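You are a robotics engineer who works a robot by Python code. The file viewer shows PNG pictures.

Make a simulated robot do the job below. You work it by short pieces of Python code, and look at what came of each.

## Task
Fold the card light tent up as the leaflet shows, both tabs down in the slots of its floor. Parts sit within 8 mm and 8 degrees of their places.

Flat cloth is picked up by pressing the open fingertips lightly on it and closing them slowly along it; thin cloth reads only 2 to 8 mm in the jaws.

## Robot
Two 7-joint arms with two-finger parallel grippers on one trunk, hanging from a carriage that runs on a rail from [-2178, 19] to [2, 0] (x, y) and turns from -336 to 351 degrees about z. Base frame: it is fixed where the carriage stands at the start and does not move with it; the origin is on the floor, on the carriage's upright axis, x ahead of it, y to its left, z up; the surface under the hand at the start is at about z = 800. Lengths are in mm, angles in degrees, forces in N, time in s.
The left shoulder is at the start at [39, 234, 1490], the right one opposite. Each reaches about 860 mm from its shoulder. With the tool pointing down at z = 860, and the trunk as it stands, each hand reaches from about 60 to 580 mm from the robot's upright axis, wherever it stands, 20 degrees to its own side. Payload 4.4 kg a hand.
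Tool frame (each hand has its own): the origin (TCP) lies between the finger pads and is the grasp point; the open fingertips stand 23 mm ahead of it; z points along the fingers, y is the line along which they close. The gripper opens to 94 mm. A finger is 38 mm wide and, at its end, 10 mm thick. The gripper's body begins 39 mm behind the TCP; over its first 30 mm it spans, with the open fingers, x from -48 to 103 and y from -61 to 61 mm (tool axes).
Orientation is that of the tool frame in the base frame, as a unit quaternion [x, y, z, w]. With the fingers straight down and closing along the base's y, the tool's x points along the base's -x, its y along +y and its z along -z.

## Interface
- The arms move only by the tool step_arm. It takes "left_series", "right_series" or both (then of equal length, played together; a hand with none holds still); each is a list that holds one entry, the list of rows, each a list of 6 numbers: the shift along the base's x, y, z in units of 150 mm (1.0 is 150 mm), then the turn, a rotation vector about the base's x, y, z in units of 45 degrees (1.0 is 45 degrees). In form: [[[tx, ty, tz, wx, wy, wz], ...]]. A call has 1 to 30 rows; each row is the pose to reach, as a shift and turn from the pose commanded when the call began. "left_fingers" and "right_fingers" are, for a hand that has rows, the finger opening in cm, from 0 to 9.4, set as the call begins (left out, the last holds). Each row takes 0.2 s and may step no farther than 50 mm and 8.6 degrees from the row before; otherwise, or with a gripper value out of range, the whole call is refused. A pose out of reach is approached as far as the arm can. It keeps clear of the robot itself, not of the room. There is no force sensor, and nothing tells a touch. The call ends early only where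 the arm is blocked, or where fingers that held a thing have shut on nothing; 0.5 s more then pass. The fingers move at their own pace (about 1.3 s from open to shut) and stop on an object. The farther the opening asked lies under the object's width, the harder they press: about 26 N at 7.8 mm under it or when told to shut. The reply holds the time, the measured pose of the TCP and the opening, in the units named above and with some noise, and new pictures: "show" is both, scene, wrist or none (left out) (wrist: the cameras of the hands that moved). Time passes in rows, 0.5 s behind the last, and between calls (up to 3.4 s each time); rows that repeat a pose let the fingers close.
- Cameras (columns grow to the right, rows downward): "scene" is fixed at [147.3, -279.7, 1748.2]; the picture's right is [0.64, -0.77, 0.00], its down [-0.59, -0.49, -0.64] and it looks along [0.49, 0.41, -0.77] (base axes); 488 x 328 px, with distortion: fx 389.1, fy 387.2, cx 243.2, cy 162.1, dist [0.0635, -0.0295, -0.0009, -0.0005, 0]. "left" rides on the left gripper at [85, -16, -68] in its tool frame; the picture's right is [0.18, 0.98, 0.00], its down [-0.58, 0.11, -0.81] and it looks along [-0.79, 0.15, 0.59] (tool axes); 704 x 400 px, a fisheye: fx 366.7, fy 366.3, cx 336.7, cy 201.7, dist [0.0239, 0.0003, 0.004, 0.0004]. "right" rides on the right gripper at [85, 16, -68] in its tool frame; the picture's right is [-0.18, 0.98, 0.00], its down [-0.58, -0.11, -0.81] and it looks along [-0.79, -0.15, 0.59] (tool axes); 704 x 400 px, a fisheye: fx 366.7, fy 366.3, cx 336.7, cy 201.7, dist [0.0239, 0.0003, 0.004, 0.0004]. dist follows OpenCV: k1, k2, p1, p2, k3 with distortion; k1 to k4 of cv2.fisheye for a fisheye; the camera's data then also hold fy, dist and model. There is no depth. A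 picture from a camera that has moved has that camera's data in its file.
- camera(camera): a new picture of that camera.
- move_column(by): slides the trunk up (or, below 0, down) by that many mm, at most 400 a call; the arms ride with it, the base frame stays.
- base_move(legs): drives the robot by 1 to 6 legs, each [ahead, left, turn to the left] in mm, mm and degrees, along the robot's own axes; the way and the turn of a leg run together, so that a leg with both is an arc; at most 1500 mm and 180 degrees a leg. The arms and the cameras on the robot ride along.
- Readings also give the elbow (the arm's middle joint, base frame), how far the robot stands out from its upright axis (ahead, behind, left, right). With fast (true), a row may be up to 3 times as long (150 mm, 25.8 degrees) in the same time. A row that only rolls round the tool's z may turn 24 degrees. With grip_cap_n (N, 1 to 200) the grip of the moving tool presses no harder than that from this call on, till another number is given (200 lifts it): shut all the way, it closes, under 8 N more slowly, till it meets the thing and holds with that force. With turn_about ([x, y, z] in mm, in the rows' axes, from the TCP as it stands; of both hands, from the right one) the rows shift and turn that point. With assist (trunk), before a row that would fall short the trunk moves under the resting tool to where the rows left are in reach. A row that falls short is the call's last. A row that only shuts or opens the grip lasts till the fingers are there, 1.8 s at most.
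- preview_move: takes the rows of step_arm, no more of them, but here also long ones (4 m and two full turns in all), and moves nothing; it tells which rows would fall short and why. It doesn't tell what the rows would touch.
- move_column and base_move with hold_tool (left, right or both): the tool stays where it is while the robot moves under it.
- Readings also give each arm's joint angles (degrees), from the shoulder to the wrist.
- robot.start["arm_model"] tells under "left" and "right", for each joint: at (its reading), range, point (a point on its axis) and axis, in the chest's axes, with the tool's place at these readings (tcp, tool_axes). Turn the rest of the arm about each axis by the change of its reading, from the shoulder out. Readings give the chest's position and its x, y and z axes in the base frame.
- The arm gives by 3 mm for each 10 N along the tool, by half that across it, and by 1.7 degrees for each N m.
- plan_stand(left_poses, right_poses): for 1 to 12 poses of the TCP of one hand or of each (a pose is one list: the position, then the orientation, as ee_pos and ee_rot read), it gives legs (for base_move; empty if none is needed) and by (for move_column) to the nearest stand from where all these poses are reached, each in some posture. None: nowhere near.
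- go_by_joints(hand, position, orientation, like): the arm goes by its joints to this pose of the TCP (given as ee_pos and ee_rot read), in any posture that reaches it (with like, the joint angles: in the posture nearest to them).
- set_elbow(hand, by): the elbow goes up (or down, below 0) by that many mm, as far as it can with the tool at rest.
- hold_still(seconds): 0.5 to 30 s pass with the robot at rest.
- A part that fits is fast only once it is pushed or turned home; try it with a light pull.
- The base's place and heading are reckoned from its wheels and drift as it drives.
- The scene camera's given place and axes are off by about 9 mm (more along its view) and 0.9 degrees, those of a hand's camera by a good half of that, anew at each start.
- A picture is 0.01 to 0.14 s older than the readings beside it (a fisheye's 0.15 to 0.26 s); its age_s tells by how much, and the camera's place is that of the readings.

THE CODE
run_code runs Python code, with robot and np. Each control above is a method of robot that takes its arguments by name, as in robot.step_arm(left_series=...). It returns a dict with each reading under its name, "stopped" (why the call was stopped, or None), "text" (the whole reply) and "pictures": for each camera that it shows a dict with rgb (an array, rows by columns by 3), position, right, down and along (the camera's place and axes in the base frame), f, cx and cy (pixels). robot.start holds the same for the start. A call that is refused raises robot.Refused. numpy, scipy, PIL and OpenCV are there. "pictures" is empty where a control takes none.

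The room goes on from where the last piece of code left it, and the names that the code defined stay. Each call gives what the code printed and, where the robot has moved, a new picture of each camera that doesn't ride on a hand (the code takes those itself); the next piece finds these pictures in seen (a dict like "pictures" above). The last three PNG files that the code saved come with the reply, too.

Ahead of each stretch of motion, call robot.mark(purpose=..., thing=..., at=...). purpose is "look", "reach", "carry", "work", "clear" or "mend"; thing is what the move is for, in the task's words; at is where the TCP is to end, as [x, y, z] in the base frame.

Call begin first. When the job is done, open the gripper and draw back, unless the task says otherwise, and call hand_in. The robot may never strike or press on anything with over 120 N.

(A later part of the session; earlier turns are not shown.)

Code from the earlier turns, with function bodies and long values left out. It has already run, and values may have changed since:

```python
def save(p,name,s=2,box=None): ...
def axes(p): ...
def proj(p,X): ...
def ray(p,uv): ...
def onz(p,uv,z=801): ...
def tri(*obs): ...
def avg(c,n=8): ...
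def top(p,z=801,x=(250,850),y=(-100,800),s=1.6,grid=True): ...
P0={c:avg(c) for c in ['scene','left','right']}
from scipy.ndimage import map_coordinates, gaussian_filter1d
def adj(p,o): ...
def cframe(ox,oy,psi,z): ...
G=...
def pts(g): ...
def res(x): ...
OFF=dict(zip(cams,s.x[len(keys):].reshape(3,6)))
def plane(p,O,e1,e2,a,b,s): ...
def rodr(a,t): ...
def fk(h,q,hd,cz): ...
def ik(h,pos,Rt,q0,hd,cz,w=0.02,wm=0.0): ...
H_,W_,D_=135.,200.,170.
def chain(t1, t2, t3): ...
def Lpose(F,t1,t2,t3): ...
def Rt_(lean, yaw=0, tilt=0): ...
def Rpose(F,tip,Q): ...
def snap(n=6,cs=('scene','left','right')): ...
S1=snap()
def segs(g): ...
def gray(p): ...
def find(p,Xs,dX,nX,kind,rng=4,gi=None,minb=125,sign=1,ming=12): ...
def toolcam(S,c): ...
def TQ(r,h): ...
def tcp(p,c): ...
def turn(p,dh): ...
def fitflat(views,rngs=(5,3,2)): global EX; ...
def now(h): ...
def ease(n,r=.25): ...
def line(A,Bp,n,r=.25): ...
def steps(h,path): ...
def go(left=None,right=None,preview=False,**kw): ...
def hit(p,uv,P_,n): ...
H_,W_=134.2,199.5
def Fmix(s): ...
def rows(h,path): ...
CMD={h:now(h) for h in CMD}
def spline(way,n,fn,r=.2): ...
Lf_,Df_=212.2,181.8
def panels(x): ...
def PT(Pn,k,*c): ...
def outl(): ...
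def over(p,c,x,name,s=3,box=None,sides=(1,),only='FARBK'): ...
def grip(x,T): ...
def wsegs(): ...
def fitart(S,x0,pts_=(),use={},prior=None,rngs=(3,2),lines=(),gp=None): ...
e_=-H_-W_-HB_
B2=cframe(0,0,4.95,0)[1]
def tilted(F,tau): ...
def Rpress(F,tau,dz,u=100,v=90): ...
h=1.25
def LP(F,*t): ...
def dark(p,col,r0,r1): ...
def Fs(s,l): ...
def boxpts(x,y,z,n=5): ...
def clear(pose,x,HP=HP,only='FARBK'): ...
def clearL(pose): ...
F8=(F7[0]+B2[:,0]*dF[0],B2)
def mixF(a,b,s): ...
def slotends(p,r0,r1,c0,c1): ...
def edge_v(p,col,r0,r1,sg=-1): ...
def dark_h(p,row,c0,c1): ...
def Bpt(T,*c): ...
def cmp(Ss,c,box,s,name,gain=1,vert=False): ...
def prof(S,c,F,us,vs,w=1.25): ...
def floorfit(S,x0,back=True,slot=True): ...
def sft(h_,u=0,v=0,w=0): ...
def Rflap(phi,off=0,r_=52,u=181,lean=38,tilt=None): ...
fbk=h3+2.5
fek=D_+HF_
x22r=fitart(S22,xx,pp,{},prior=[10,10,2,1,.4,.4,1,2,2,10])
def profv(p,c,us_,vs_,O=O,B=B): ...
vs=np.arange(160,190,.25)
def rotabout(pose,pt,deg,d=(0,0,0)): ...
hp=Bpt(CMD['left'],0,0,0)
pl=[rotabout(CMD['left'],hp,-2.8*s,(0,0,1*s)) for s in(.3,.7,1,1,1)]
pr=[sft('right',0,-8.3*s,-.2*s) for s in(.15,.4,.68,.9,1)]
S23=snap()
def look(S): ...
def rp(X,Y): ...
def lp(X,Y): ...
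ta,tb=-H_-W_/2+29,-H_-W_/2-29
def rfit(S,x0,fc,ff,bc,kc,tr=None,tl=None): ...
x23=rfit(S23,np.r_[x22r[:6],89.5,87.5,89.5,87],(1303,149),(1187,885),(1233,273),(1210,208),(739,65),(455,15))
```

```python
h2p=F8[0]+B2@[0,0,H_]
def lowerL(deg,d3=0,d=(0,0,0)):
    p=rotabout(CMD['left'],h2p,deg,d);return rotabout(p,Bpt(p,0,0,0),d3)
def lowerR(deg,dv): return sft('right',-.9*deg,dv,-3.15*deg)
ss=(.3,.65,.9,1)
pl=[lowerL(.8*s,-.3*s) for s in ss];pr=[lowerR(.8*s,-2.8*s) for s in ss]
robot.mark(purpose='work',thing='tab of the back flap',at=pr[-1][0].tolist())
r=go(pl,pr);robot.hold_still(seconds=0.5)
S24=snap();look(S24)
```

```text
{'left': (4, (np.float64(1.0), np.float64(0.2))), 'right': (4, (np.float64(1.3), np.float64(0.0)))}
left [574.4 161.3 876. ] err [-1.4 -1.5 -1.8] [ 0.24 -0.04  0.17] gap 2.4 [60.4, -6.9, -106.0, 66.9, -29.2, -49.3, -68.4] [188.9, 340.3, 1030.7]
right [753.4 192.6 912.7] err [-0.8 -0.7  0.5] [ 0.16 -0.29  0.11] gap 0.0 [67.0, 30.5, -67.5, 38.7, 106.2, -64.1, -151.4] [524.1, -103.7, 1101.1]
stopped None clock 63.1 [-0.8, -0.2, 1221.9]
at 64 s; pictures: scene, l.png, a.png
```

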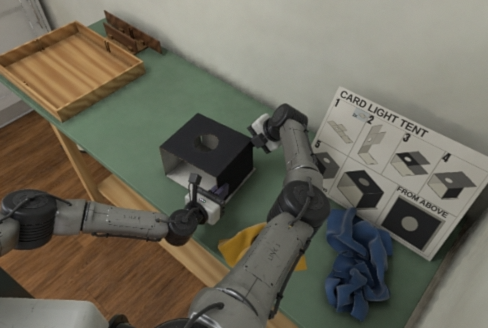

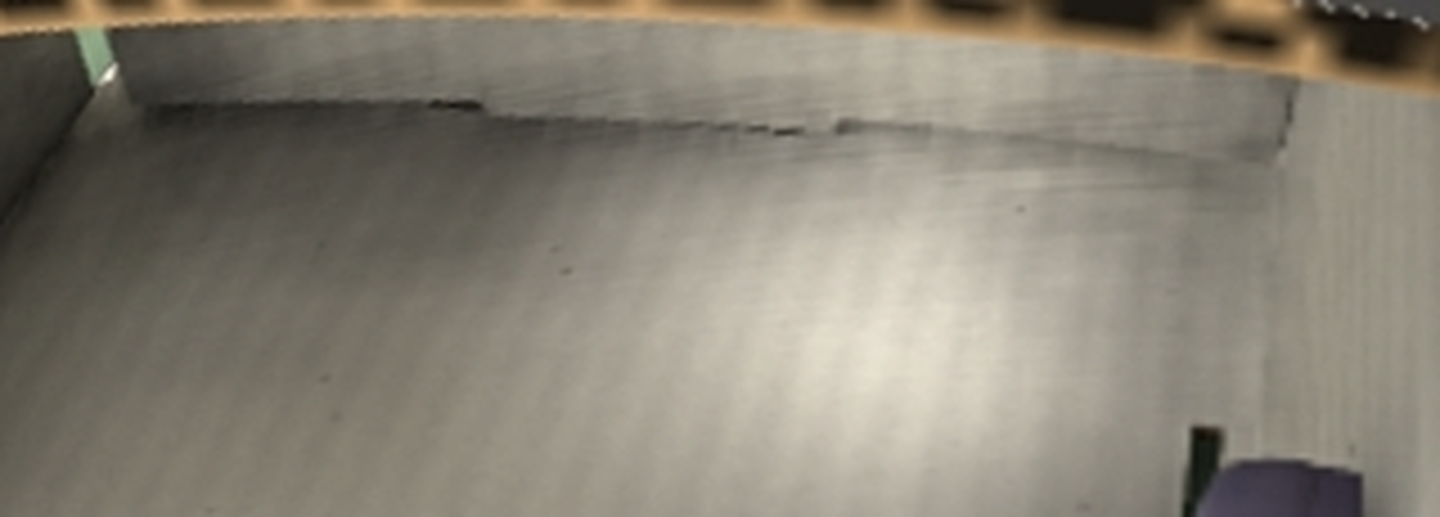

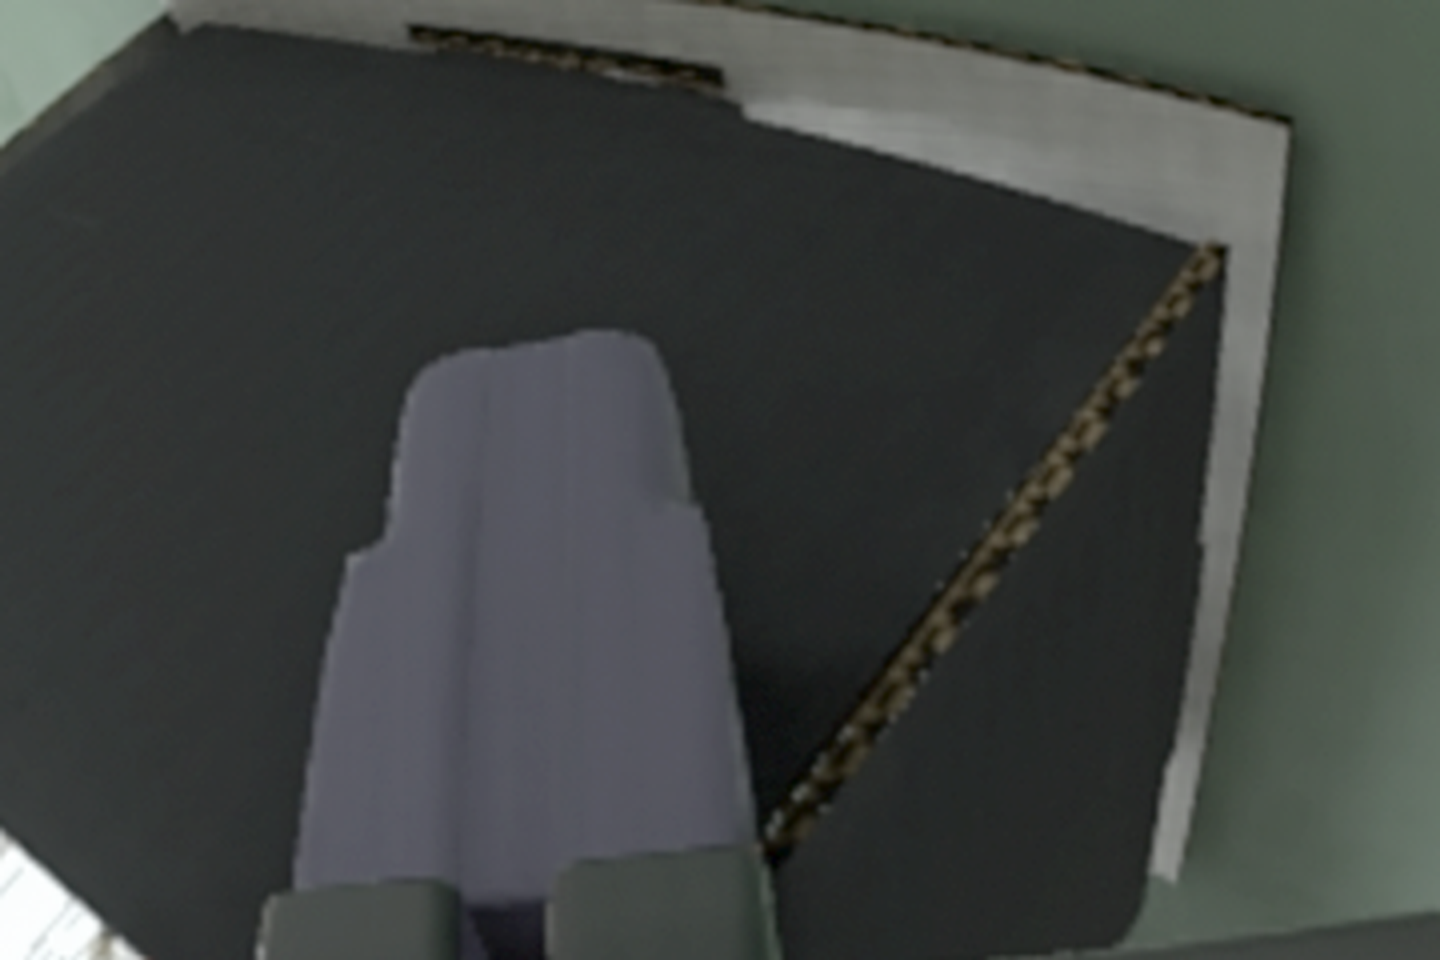

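```python
pp=[('right','F',(Lf_,Df_,h),rp(1288,126)),('right','F',(Lf_,0,h),rp(1175,879)),('right','B',(e_,D_,-h),rp(1226,244)),('right','K',(tb+.7,fek+2.6,-h),rp(740,103)),('right','K',(-H_-2.3,fek,-h),rp(192,27)),('right','F',(68.7,172,h),rp(407,25)),('right','F',(131.7,172,h),rp(721,68))]
ll=[('right','K',(fbk,fek,-h),(-H_,fek,-h),rp(1150,236)),('right','K',(ta,fek+2.6,-h),(tb,fek+2.6,-h),rp(620,82))]
x24=fitart(S24,np.r_[x23[:6],90,87.4,89.7,91],pp,{},prior=[10,10,2,1,.4,.4,.7,2,2,10],lines=ll);Pn=panels(x24)
print([(Pn['F'][1].T@(PT(Pn,*a)-Pn['F'][0])).round(1) for a in[('B',e_,D_,0),('K',fbk,fek,0),('K',ta,fek+2.6,0),('K',tb,fek+2.6,0)]])
save((255*(S24['right']['rgb'][0:45,275:395]/255.)**.5).astype(np.uint8),'a.png',12)
save(np.clip(S24['left']['rgb'][10:45,125:245]*1.8,0,255).astype(np.uint8),'l.png',12)
```

```text
right F (212.2, 181.8, 1.25) [-0.   0.6]
right F (212.2, 0, 1.25) [0.3 0.1]
right B (-467.0, 170.0, -1.25) [ 0.  -0.1]
right K (-262.25, 305.90000000000003, -1.25) [-1.1  1. ]
right K (-136.5, 303.3, -1.25) [ 1.3 -0.8]
right F (68.7, 172, 1.25) [-0.5 -0.2]
right F (131.7, 172, 1.25) [ 0.3 -0.2]
line right K (-331.2, 303.3, -1.25) (-134.2, 303.3, -1.25) -0.8
line right K (-204.95, 305.90000000000003, -1.25) (-262.95, 305.90000000000003, -1.25) -0.1
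x [5.445e+02 3.677e+02 8.039e+02 5.300e+00 5.000e-01 2.000e-01 9.030e+01
 8.690e+01 8.960e+01 9.140e+01]
sd [0.8 0.8 1.  0.2 0.3 0.3 0.3 0.4 0.4 0.3]
[array([207.2, 170. ,  10.7]), array([203.9, 166.6,  10.6]), array([ 77.9, 166.6,   1.9]), array([135.9, 166.6,   4.7])]
at 64 s; pictures: a.png, l.png
```

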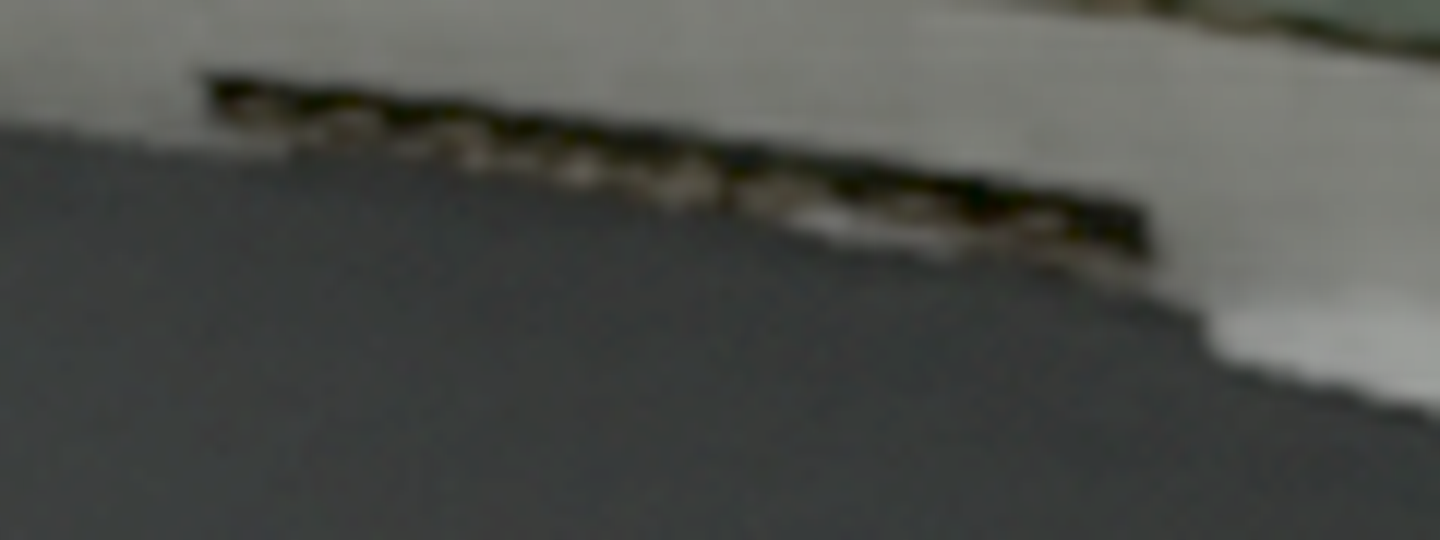

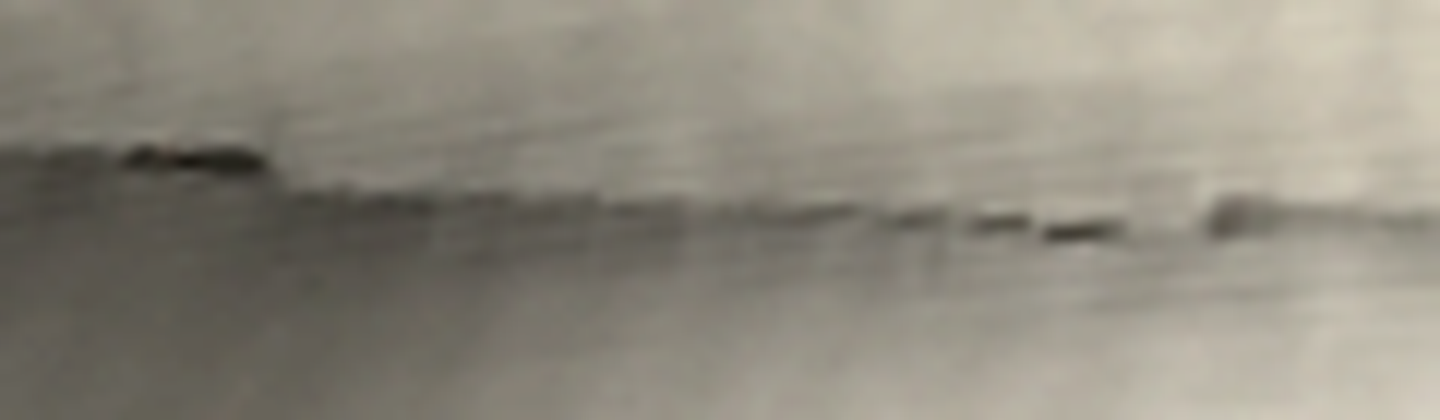

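```python
ss=(.3,.65,.9,1)
pl=[lowerL(.65*s,0,(-2.5*s,0,0)) for s in ss];pr=[sft('right',-3*s,-1.1*s,-2*s) for s in ss]
robot.mark(purpose='work',thing='tab of the back flap',at=pr[-1][0].tolist())
r=go(pl,pr);robot.hold_still(seconds=0.5)
S25=snap();look(S25)
save((255*(S25['right']['rgb'][0:45,275:395]/255.)**.5).astype(np.uint8),'b.png',12)
```

```text
{'left': (4, (np.float64(1.4), np.float64(0.2))), 'right': (4, (np.float64(1.3), np.float64(0.0)))}
left [575.7 165.3 875.2] err [ 0.1 -0.7 -0.4] [-0.16  0.1  -0.01] gap 2.4 [60.5, -6.5, -106.1, 66.8, -29.2, -48.8, -68.4] [184.6, 344.1, 1030.8]
right [755.9 195.1 910.8] err [ 3.1 -1.1  0.6] [ 0.16 -0.24  0.17] gap 0.0 [67.0, 29.8, -67.5, 37.8, 106.1, -64.0, -151.7] [522.5, -98.9, 1100.8]
stopped None clock 64.7 [-0.8, -0.2, 1221.9]
at 65 s; pictures: scene, l.png, a.png, b.png
```

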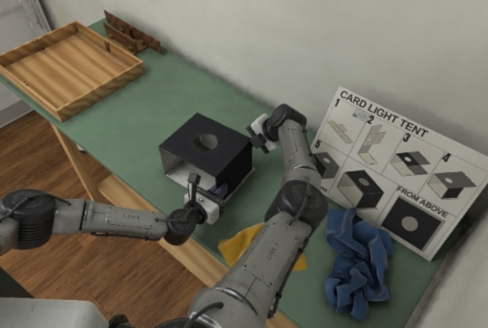

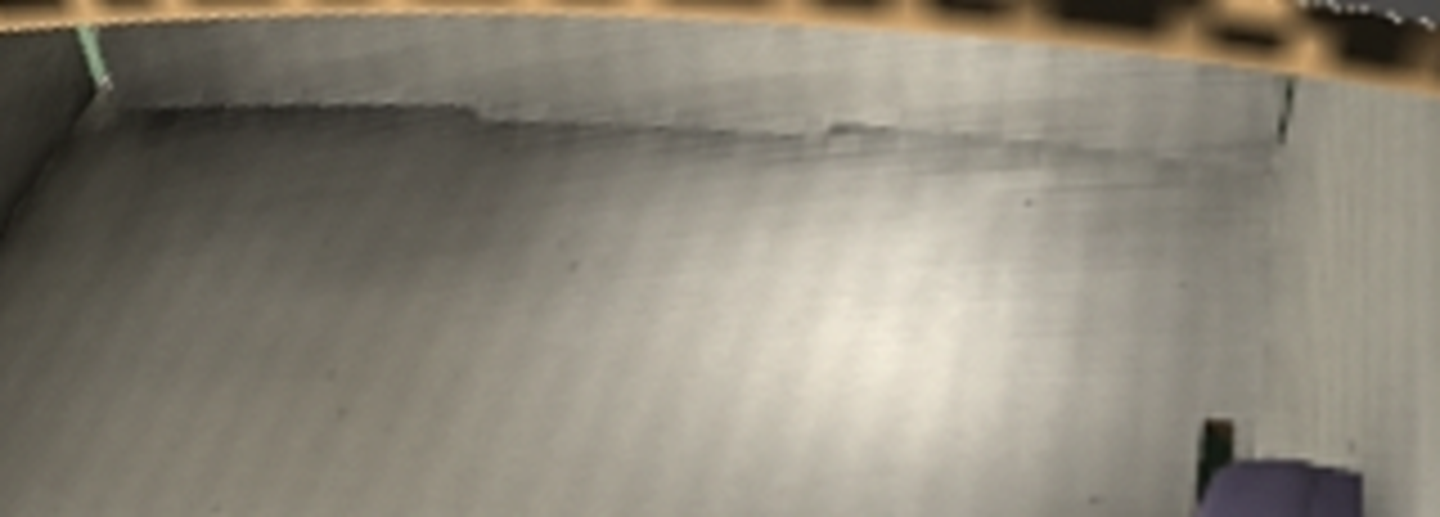

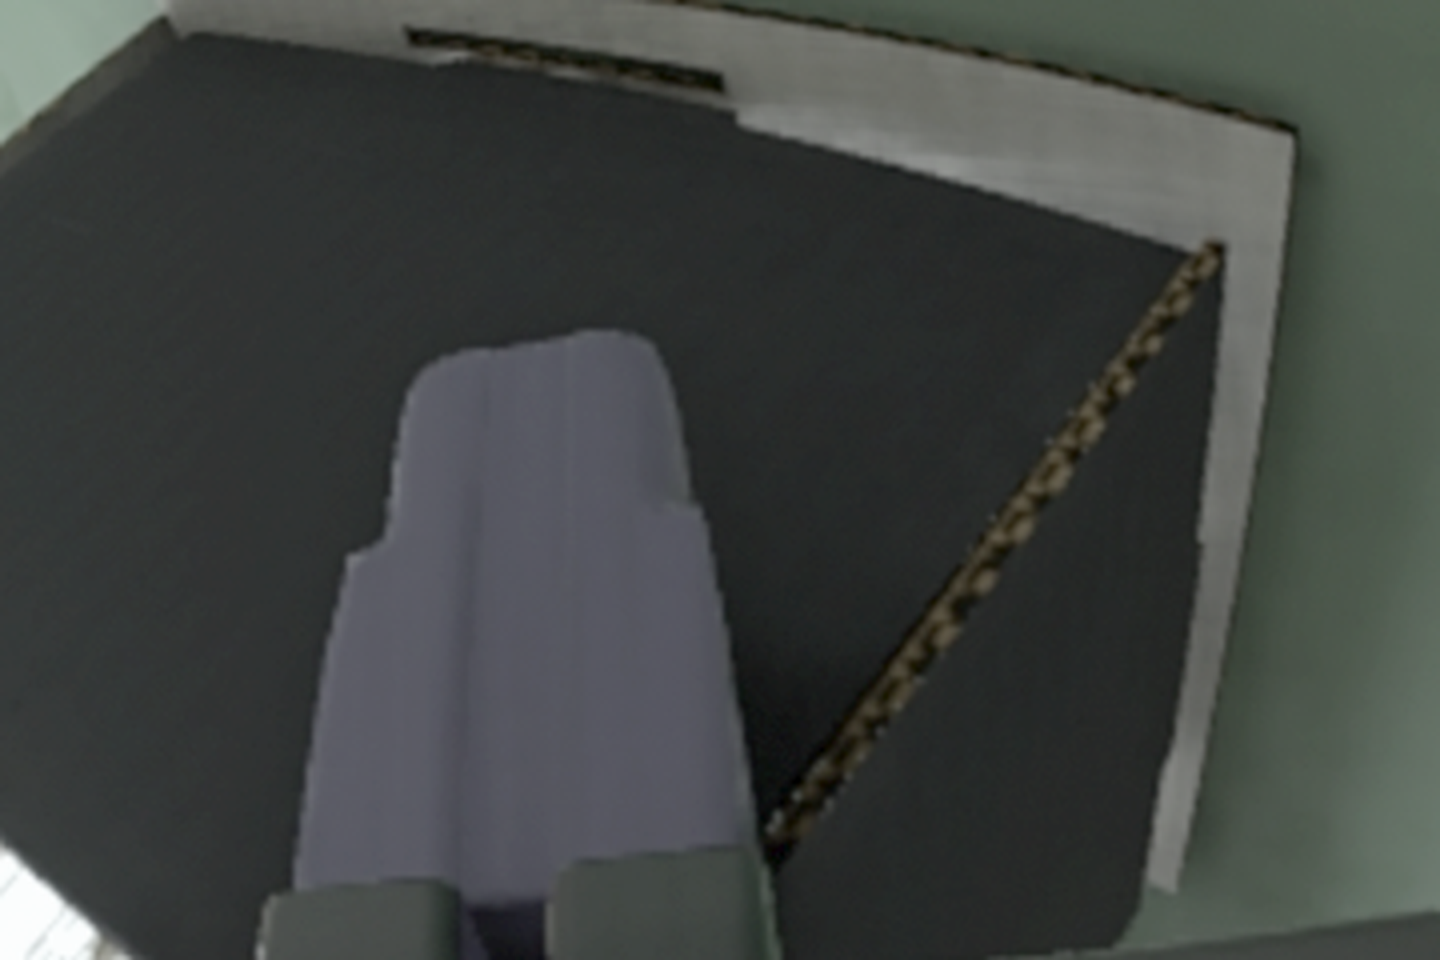

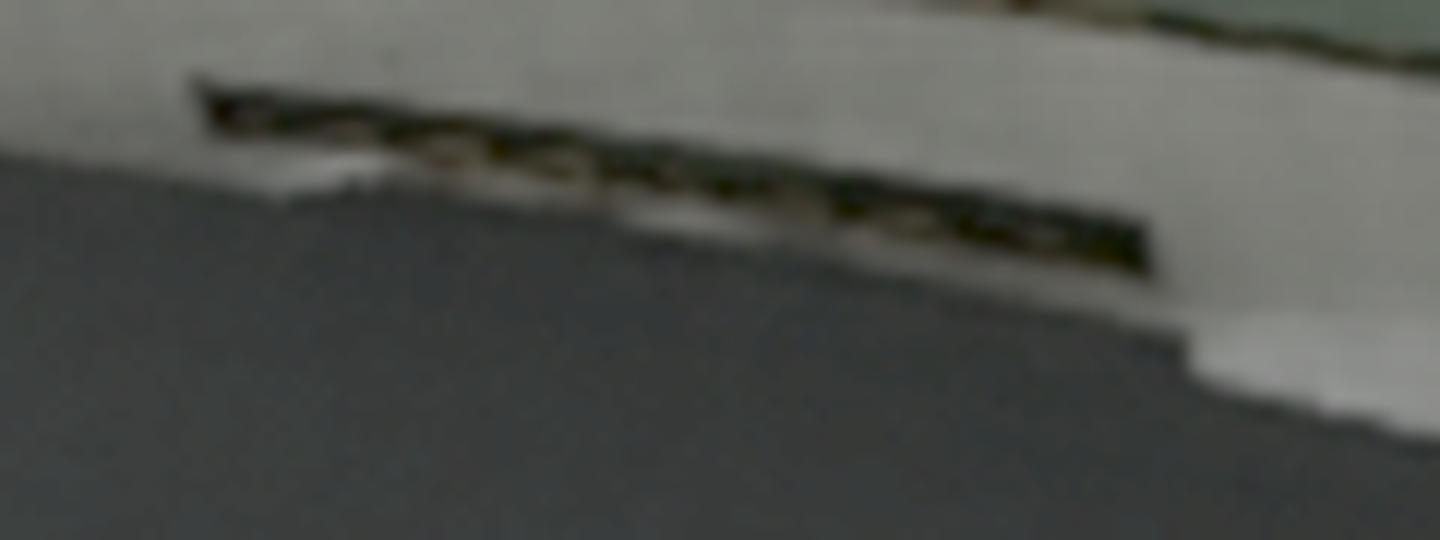

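```python
def rfit2(S,x0,fc,ff,bc,tr,kl,s0,s1,kline,tline=None):
    pp=[('right','F',(Lf_,Df_,h),rp(*fc)),('right','F',(Lf_,0,h),rp(*ff)),('right','B',(e_,D_,-h),rp(*bc)),('right','K',(-H_-2.3,fek,-h),rp(*kl))]
    if tr:pp.append(('right','K',(tb+.7,fek+2.6,-h),rp(*tr)))
    if s0:pp+=[('right','F',(68.7,172,h),rp(*s0)),('right','F',(131.7,172,h),rp(*s1))]
    ll=[('right','K',(fbk,fek,-h),(-H_,fek,-h),rp(*kline))]
    if tline:ll.append(('right','K',(ta,fek+2.6,-h),(tb,fek+2.6,-h),rp(*tline)))
    x=fitart(S,x0,pp,{},prior=[10,10,2,1,.4,.4,1,2,2,10],lines=ll);Pn=panels(x)
    print([(Pn['F'][1].T@(PT(Pn,*a)-Pn['F'][0])).round(1) for a in[('B',e_,D_,0),('K',fbk,fek,0),('K',ta,fek+2.6,0),('K',tb,fek+2.6,0)]]);return x
x25=rfit2(S25,x24,(1295,135),(1175,891),(1224,241),(735,111),(186,33),(405,27),(721,73),(1150,242),(620,91))
```

```text
right F (212.2, 181.8, 1.25) [0.1 0.5]
right F (212.2, 0, 1.25) [ 0.3 -0.4]
right B (-467.0, 170.0, -1.25) [ 0.  -0.1]
right K (-136.5, 303.3, -1.25) [ 1.  -0.5]
right K (-262.25, 305.90000000000003, -1.25) [-0.6  0.8]
right F (68.7, 172, 1.25) [-0.9  0.1]
right F (131.7, 172, 1.25) [ 0.2 -0.2]
line right K (-331.2, 303.3, -1.25) (-134.2, 303.3, -1.25) -0.6
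line right K (-204.95, 305.90000000000003, -1.25) (-262.95, 305.90000000000003, -1.25) 0.1
x [5.478e+02 3.688e+02 8.046e+02 5.300e+00 6.000e-01 1.000e-01 9.020e+01
 8.760e+01 8.980e+01 9.200e+01]
sd [0.8 0.8 1.  0.2 0.3 0.3 0.3 0.4 0.4 0.3]
[array([205.6, 170. ,   8.9]), array([202.5, 165.4,   8.8]), array([ 76.5, 165.3,   1.3]), array([134.4, 165.3,   3.5])]
at 65 s; pictures: none, as the robot has not moved
```

```python
ss=(.25,.5,.75,1)
pl=[lowerL(.15*s,0,(-.6*s,0,0)) for s in ss];pr=[sft('right',-.7*s,2.0*s,-.5*s) for s in ss]
robot.mark(purpose='work',thing='tab of the back flap',at=pr[-1][0].tolist())
r=go(pl,pr);robot.hold_still(seconds=0.5)
S26=snap();look(S26)
save((255*(S26['right']['rgb'][0:45,275:395]/255.)**.5).astype(np.uint8),'b.png',12)
```

```text
{'left': (4, (np.float64(0.2), np.float64(0.0))), 'right': (4, (np.float64(0.5), np.float64(0.0)))}
left [575.  165.8 873.7] err [-0.5 -0.9 -1.3] [-0.24  0.15 -0.01] gap 2.4 [60.5, -6.5, -106.1, 66.8, -29.0, -48.7, -68.5] [180.4, 346.1, 1031.7]
right [755.2 196.5 908.9] err [ 0.5 -0.6 -0.8] [ 0.06 -0.14  0.19] gap 0.0 [67.1, 29.2, -67.3, 36.7, 106.2, -64.3, -152.3] [524.2, -93.5, 1098.0]
stopped None clock 66.3 [-0.8, -0.2, 1221.9]
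at 67 s; pictures: scene, l.png, a.png, b.png
```

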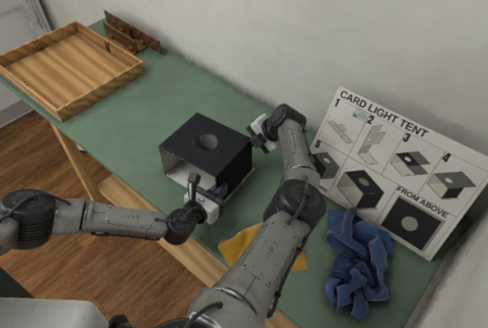

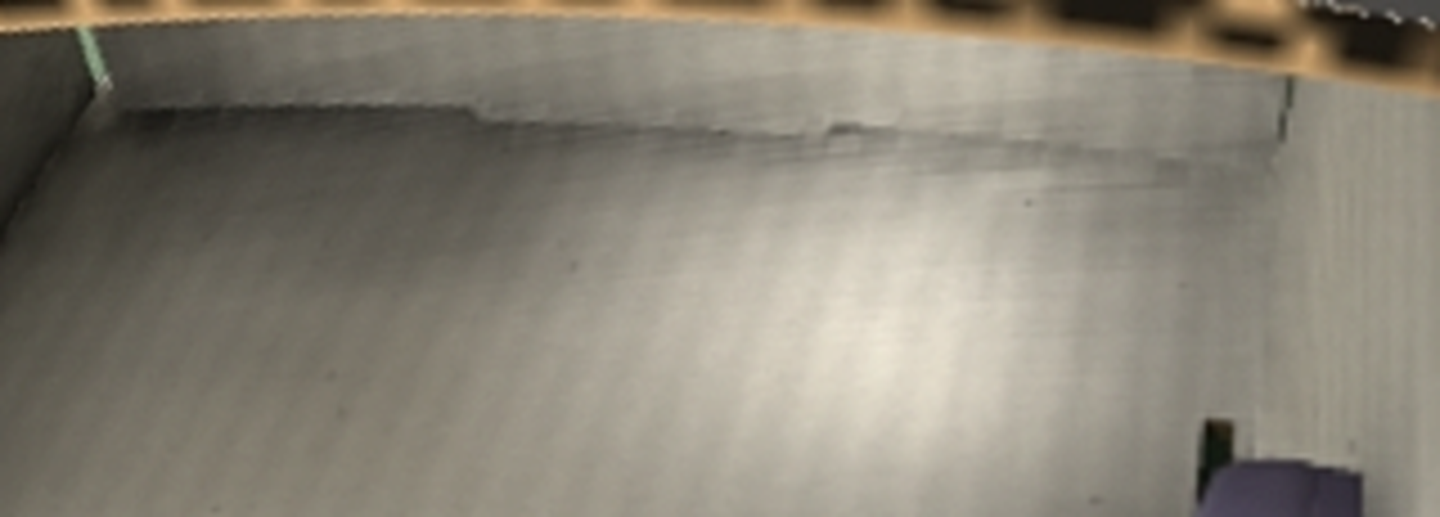

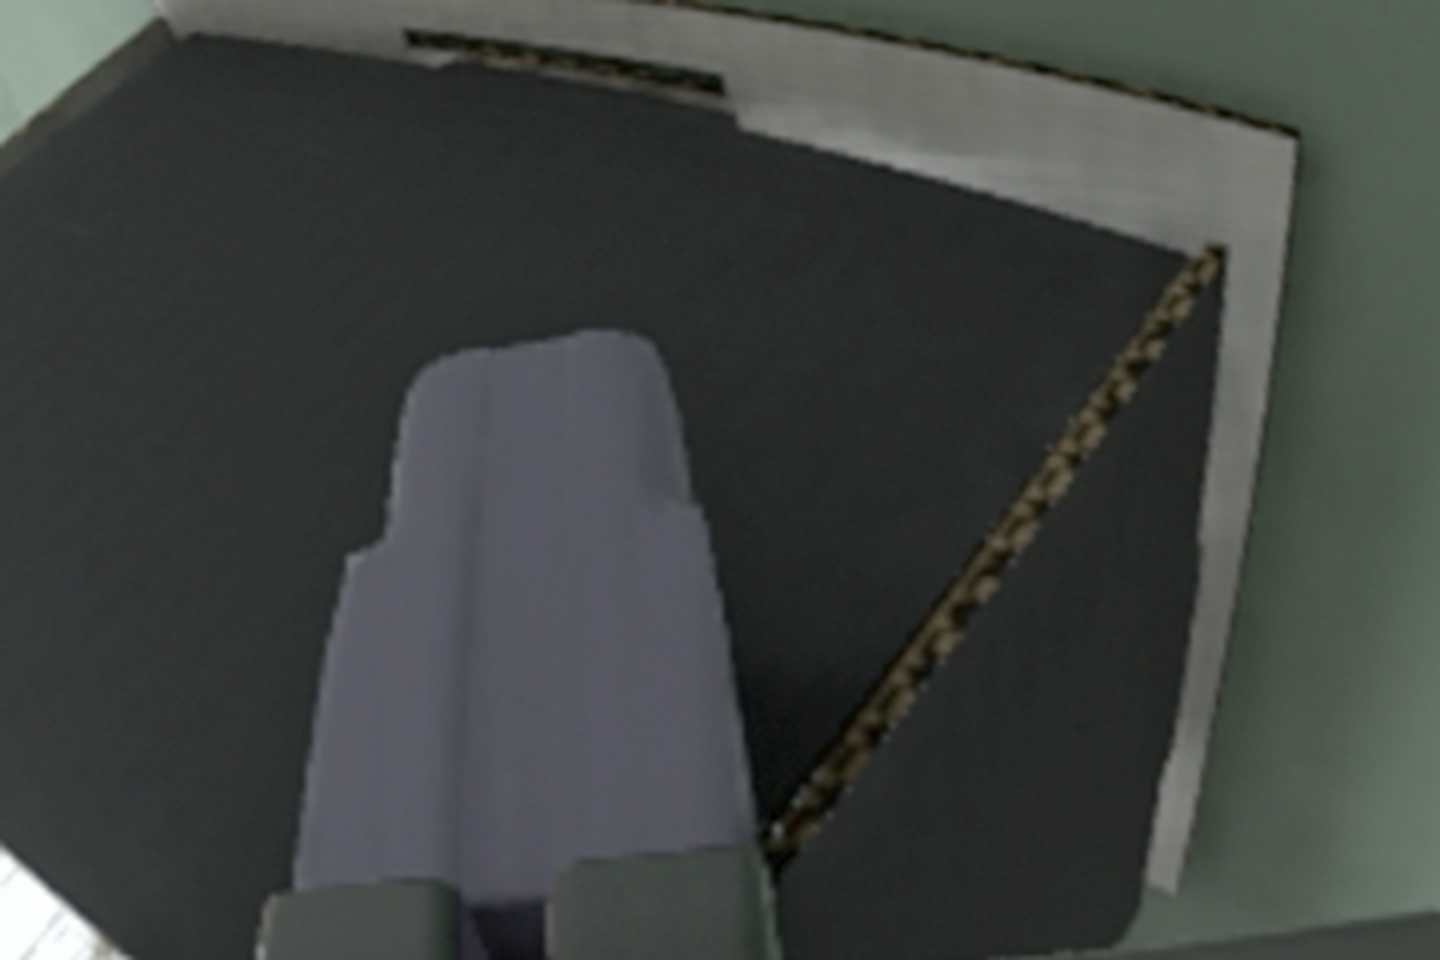

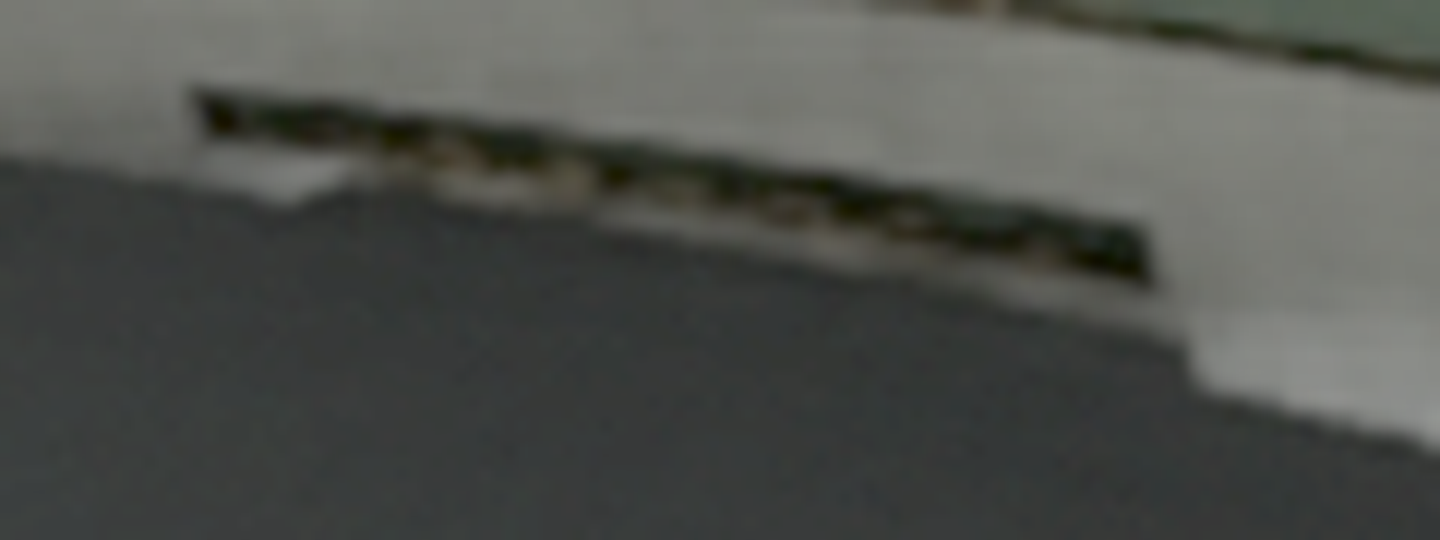

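```python
pl=[sft('left',0,0,d) for d in(.7,1.3,1.6)]
robot.mark(purpose='work',thing='tab of the back flap',at=pl[-1][0].tolist())
r=go(pl);robot.hold_still(seconds=0.5)
S27=snap();look(S27)
save((255*(S27['right']['rgb'][0:45,275:395]/255.)**.5).astype(np.uint8),'b.png',12)
```

```text
{'left': (3, (np.float64(0.7), np.float64(0.0)))}
left [574.8 167.  873.5] err [-0.7  0.3 -3.1] [-0.31  0.28 -0.11] gap 2.4 [60.6, -6.4, -106.1, 66.9, -29.1, -48.6, -68.5] [180.4, 346.1, 1031.7]
stopped None clock 67.5 [-0.8, -0.1, 1221.8]
at 68 s; pictures: scene, l.png, a.png, b.png
```

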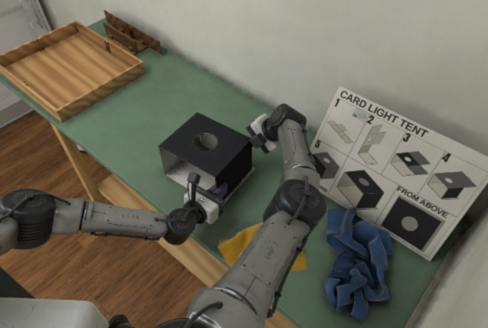

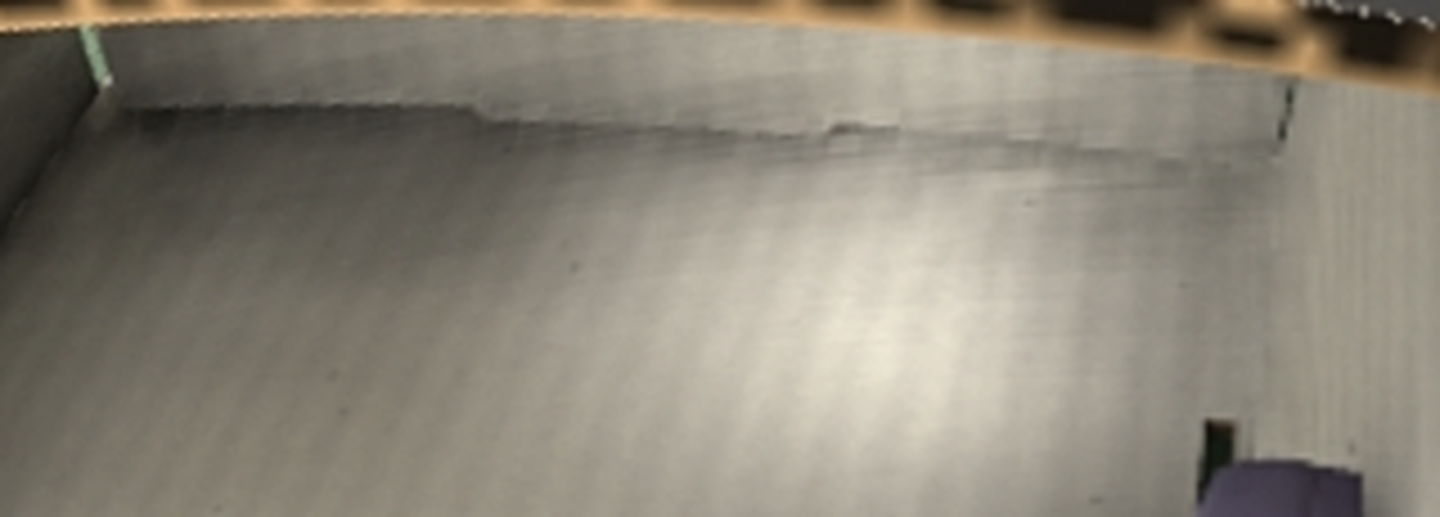

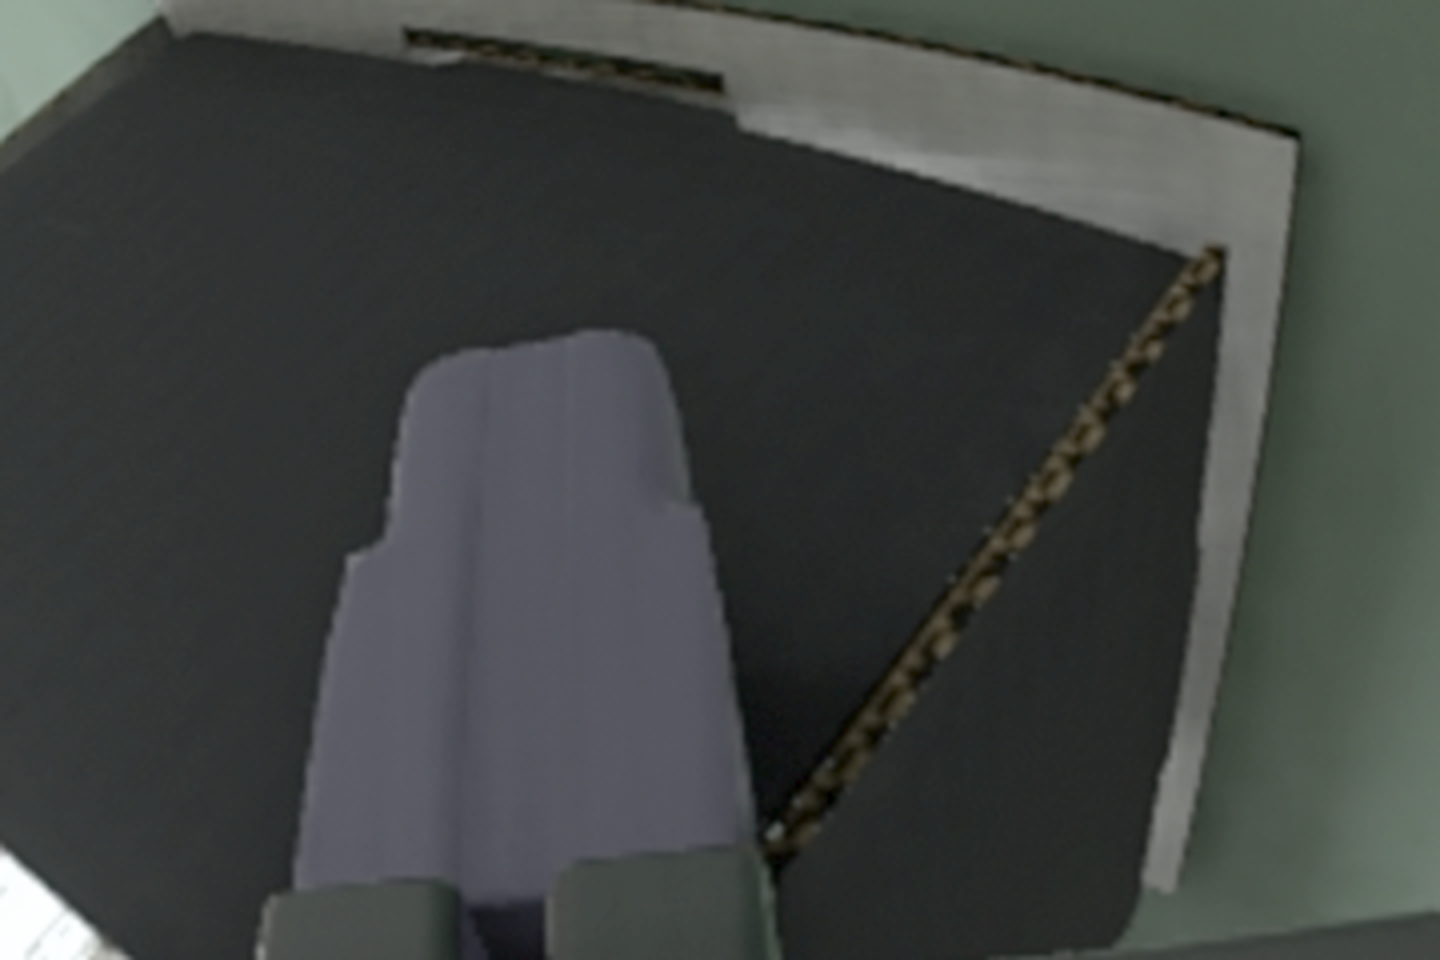

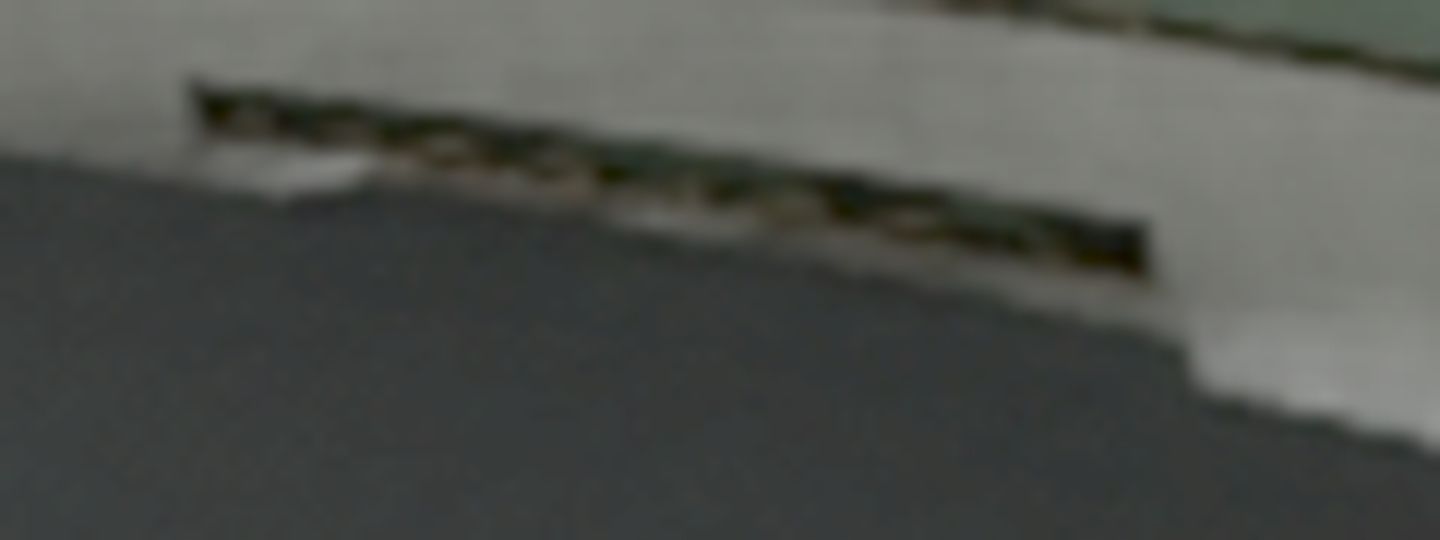

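```python
pr=[sft('right',0,1.8*s,0) for s in(.35,.7,1)]
robot.mark(purpose='work',thing='tab of the back flap',at=pr[-1][0].tolist())
r=go(None,pr);robot.hold_still(seconds=0.5)
S28=snap();look(S28)
save((255*(S28['right']['rgb'][0:45,275:395]/255.)**.5).astype(np.uint8),'b.png',12)
```

```text
{'right': (3, (np.float64(0.6), np.float64(0.0)))}
right [755.6 196.8 908.3] err [-0.9 -0.4 -1.4] [ 0.04 -0.09  0.23] gap 0.0 [67.2, 28.8, -67.2, 35.7, 106.2, -64.5, -152.8] [522.4, -95.2, 1098.5]
stopped None clock 68.8 [-0.8, -0.2, 1221.9]
at 69 s; pictures: scene, l.png, a.png, b.png
```

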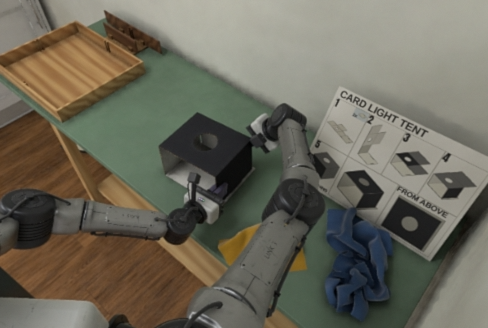

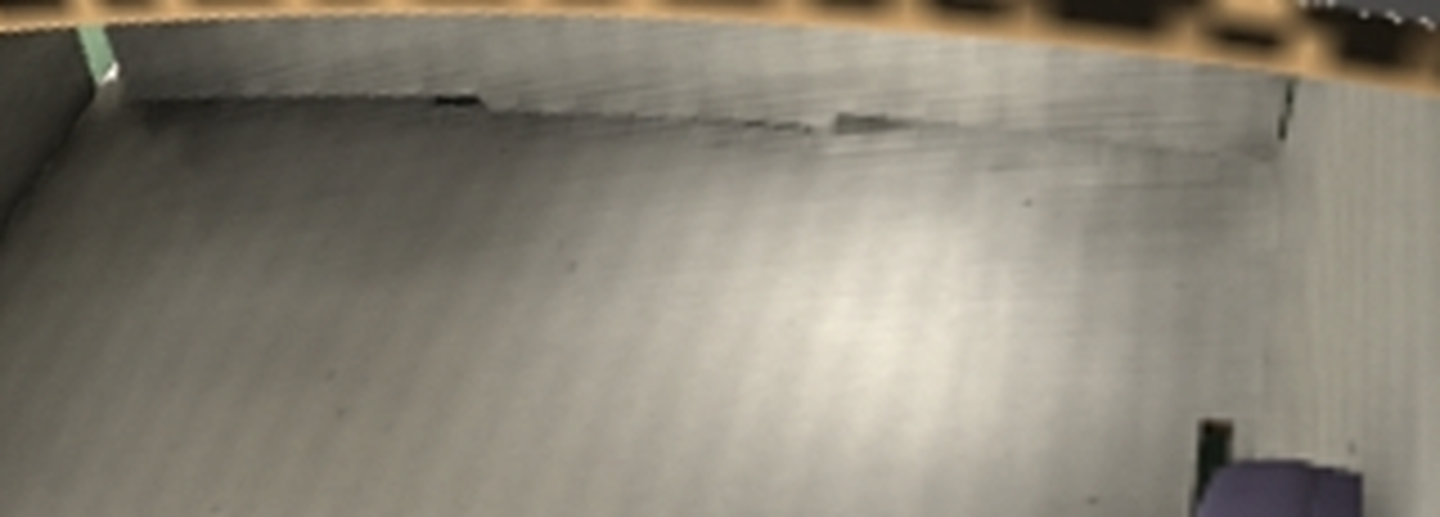

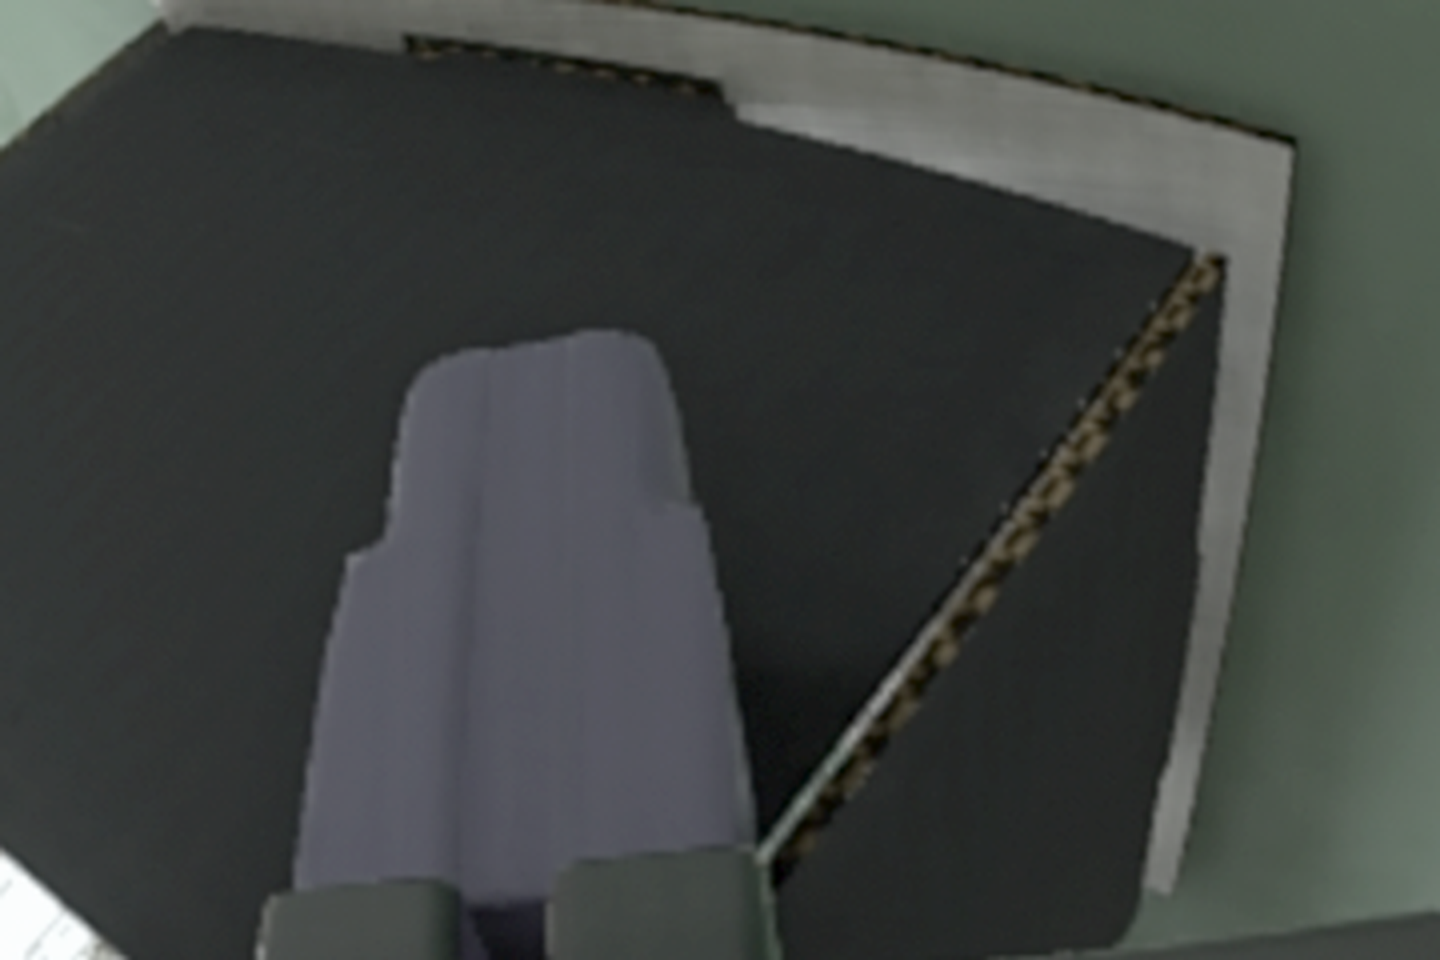

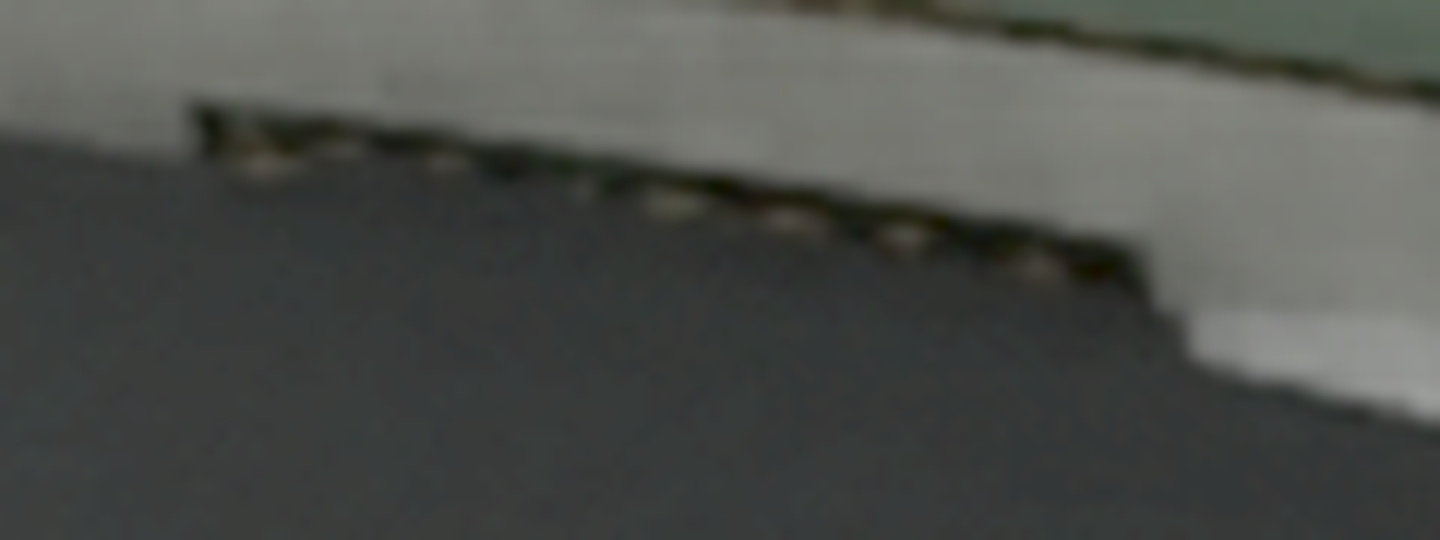

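```python
ss=(0,0,.3,.6,.85,1)
pl=[lowerL(1.25*s,0,(0,0,-1.6*min(1,s*2))) for s in ss];pr=[sft('right',0,.55*s,0) for s in(.6,1,1,1,1,1)]
robot.mark(purpose='work',thing='tab of the back flap',at=pl[-1][0].tolist())
r=go(pl,pr);robot.hold_still(seconds=0.5)
S29=snap();look(S29)
save((255*(S29['right']['rgb'][0:45,275:395]/255.)**.5).astype(np.uint8),'b.png',12)
```

```text
{'left': (6, (np.float64(2.3), np.float64(0.4))), 'right': (6, (np.float64(0.3), np.float64(0.0)))}
left [575.6 166.1 871.6] err [ 0.3 -2.   1. ] [-0.25  0.12  0.13] gap 2.4 [60.3, -6.9, -106.5, 66.0, -29.3, -48.9, -69.1] [182.4, 343.0, 1032.3]
right [757.5 197.7 908.6] err [ 0.4  0.4 -1.1] [ 0.08 -0.1   0.18] gap 0.0 [67.4, 28.4, -67.1, 34.8, 106.3, -64.7, -153.3] [520.3, -89.0, 1101.4]
stopped None clock 70.8 [-0.8, 0.0, 1221.9]
at 71 s; pictures: scene, l.png, a.png, b.png
```

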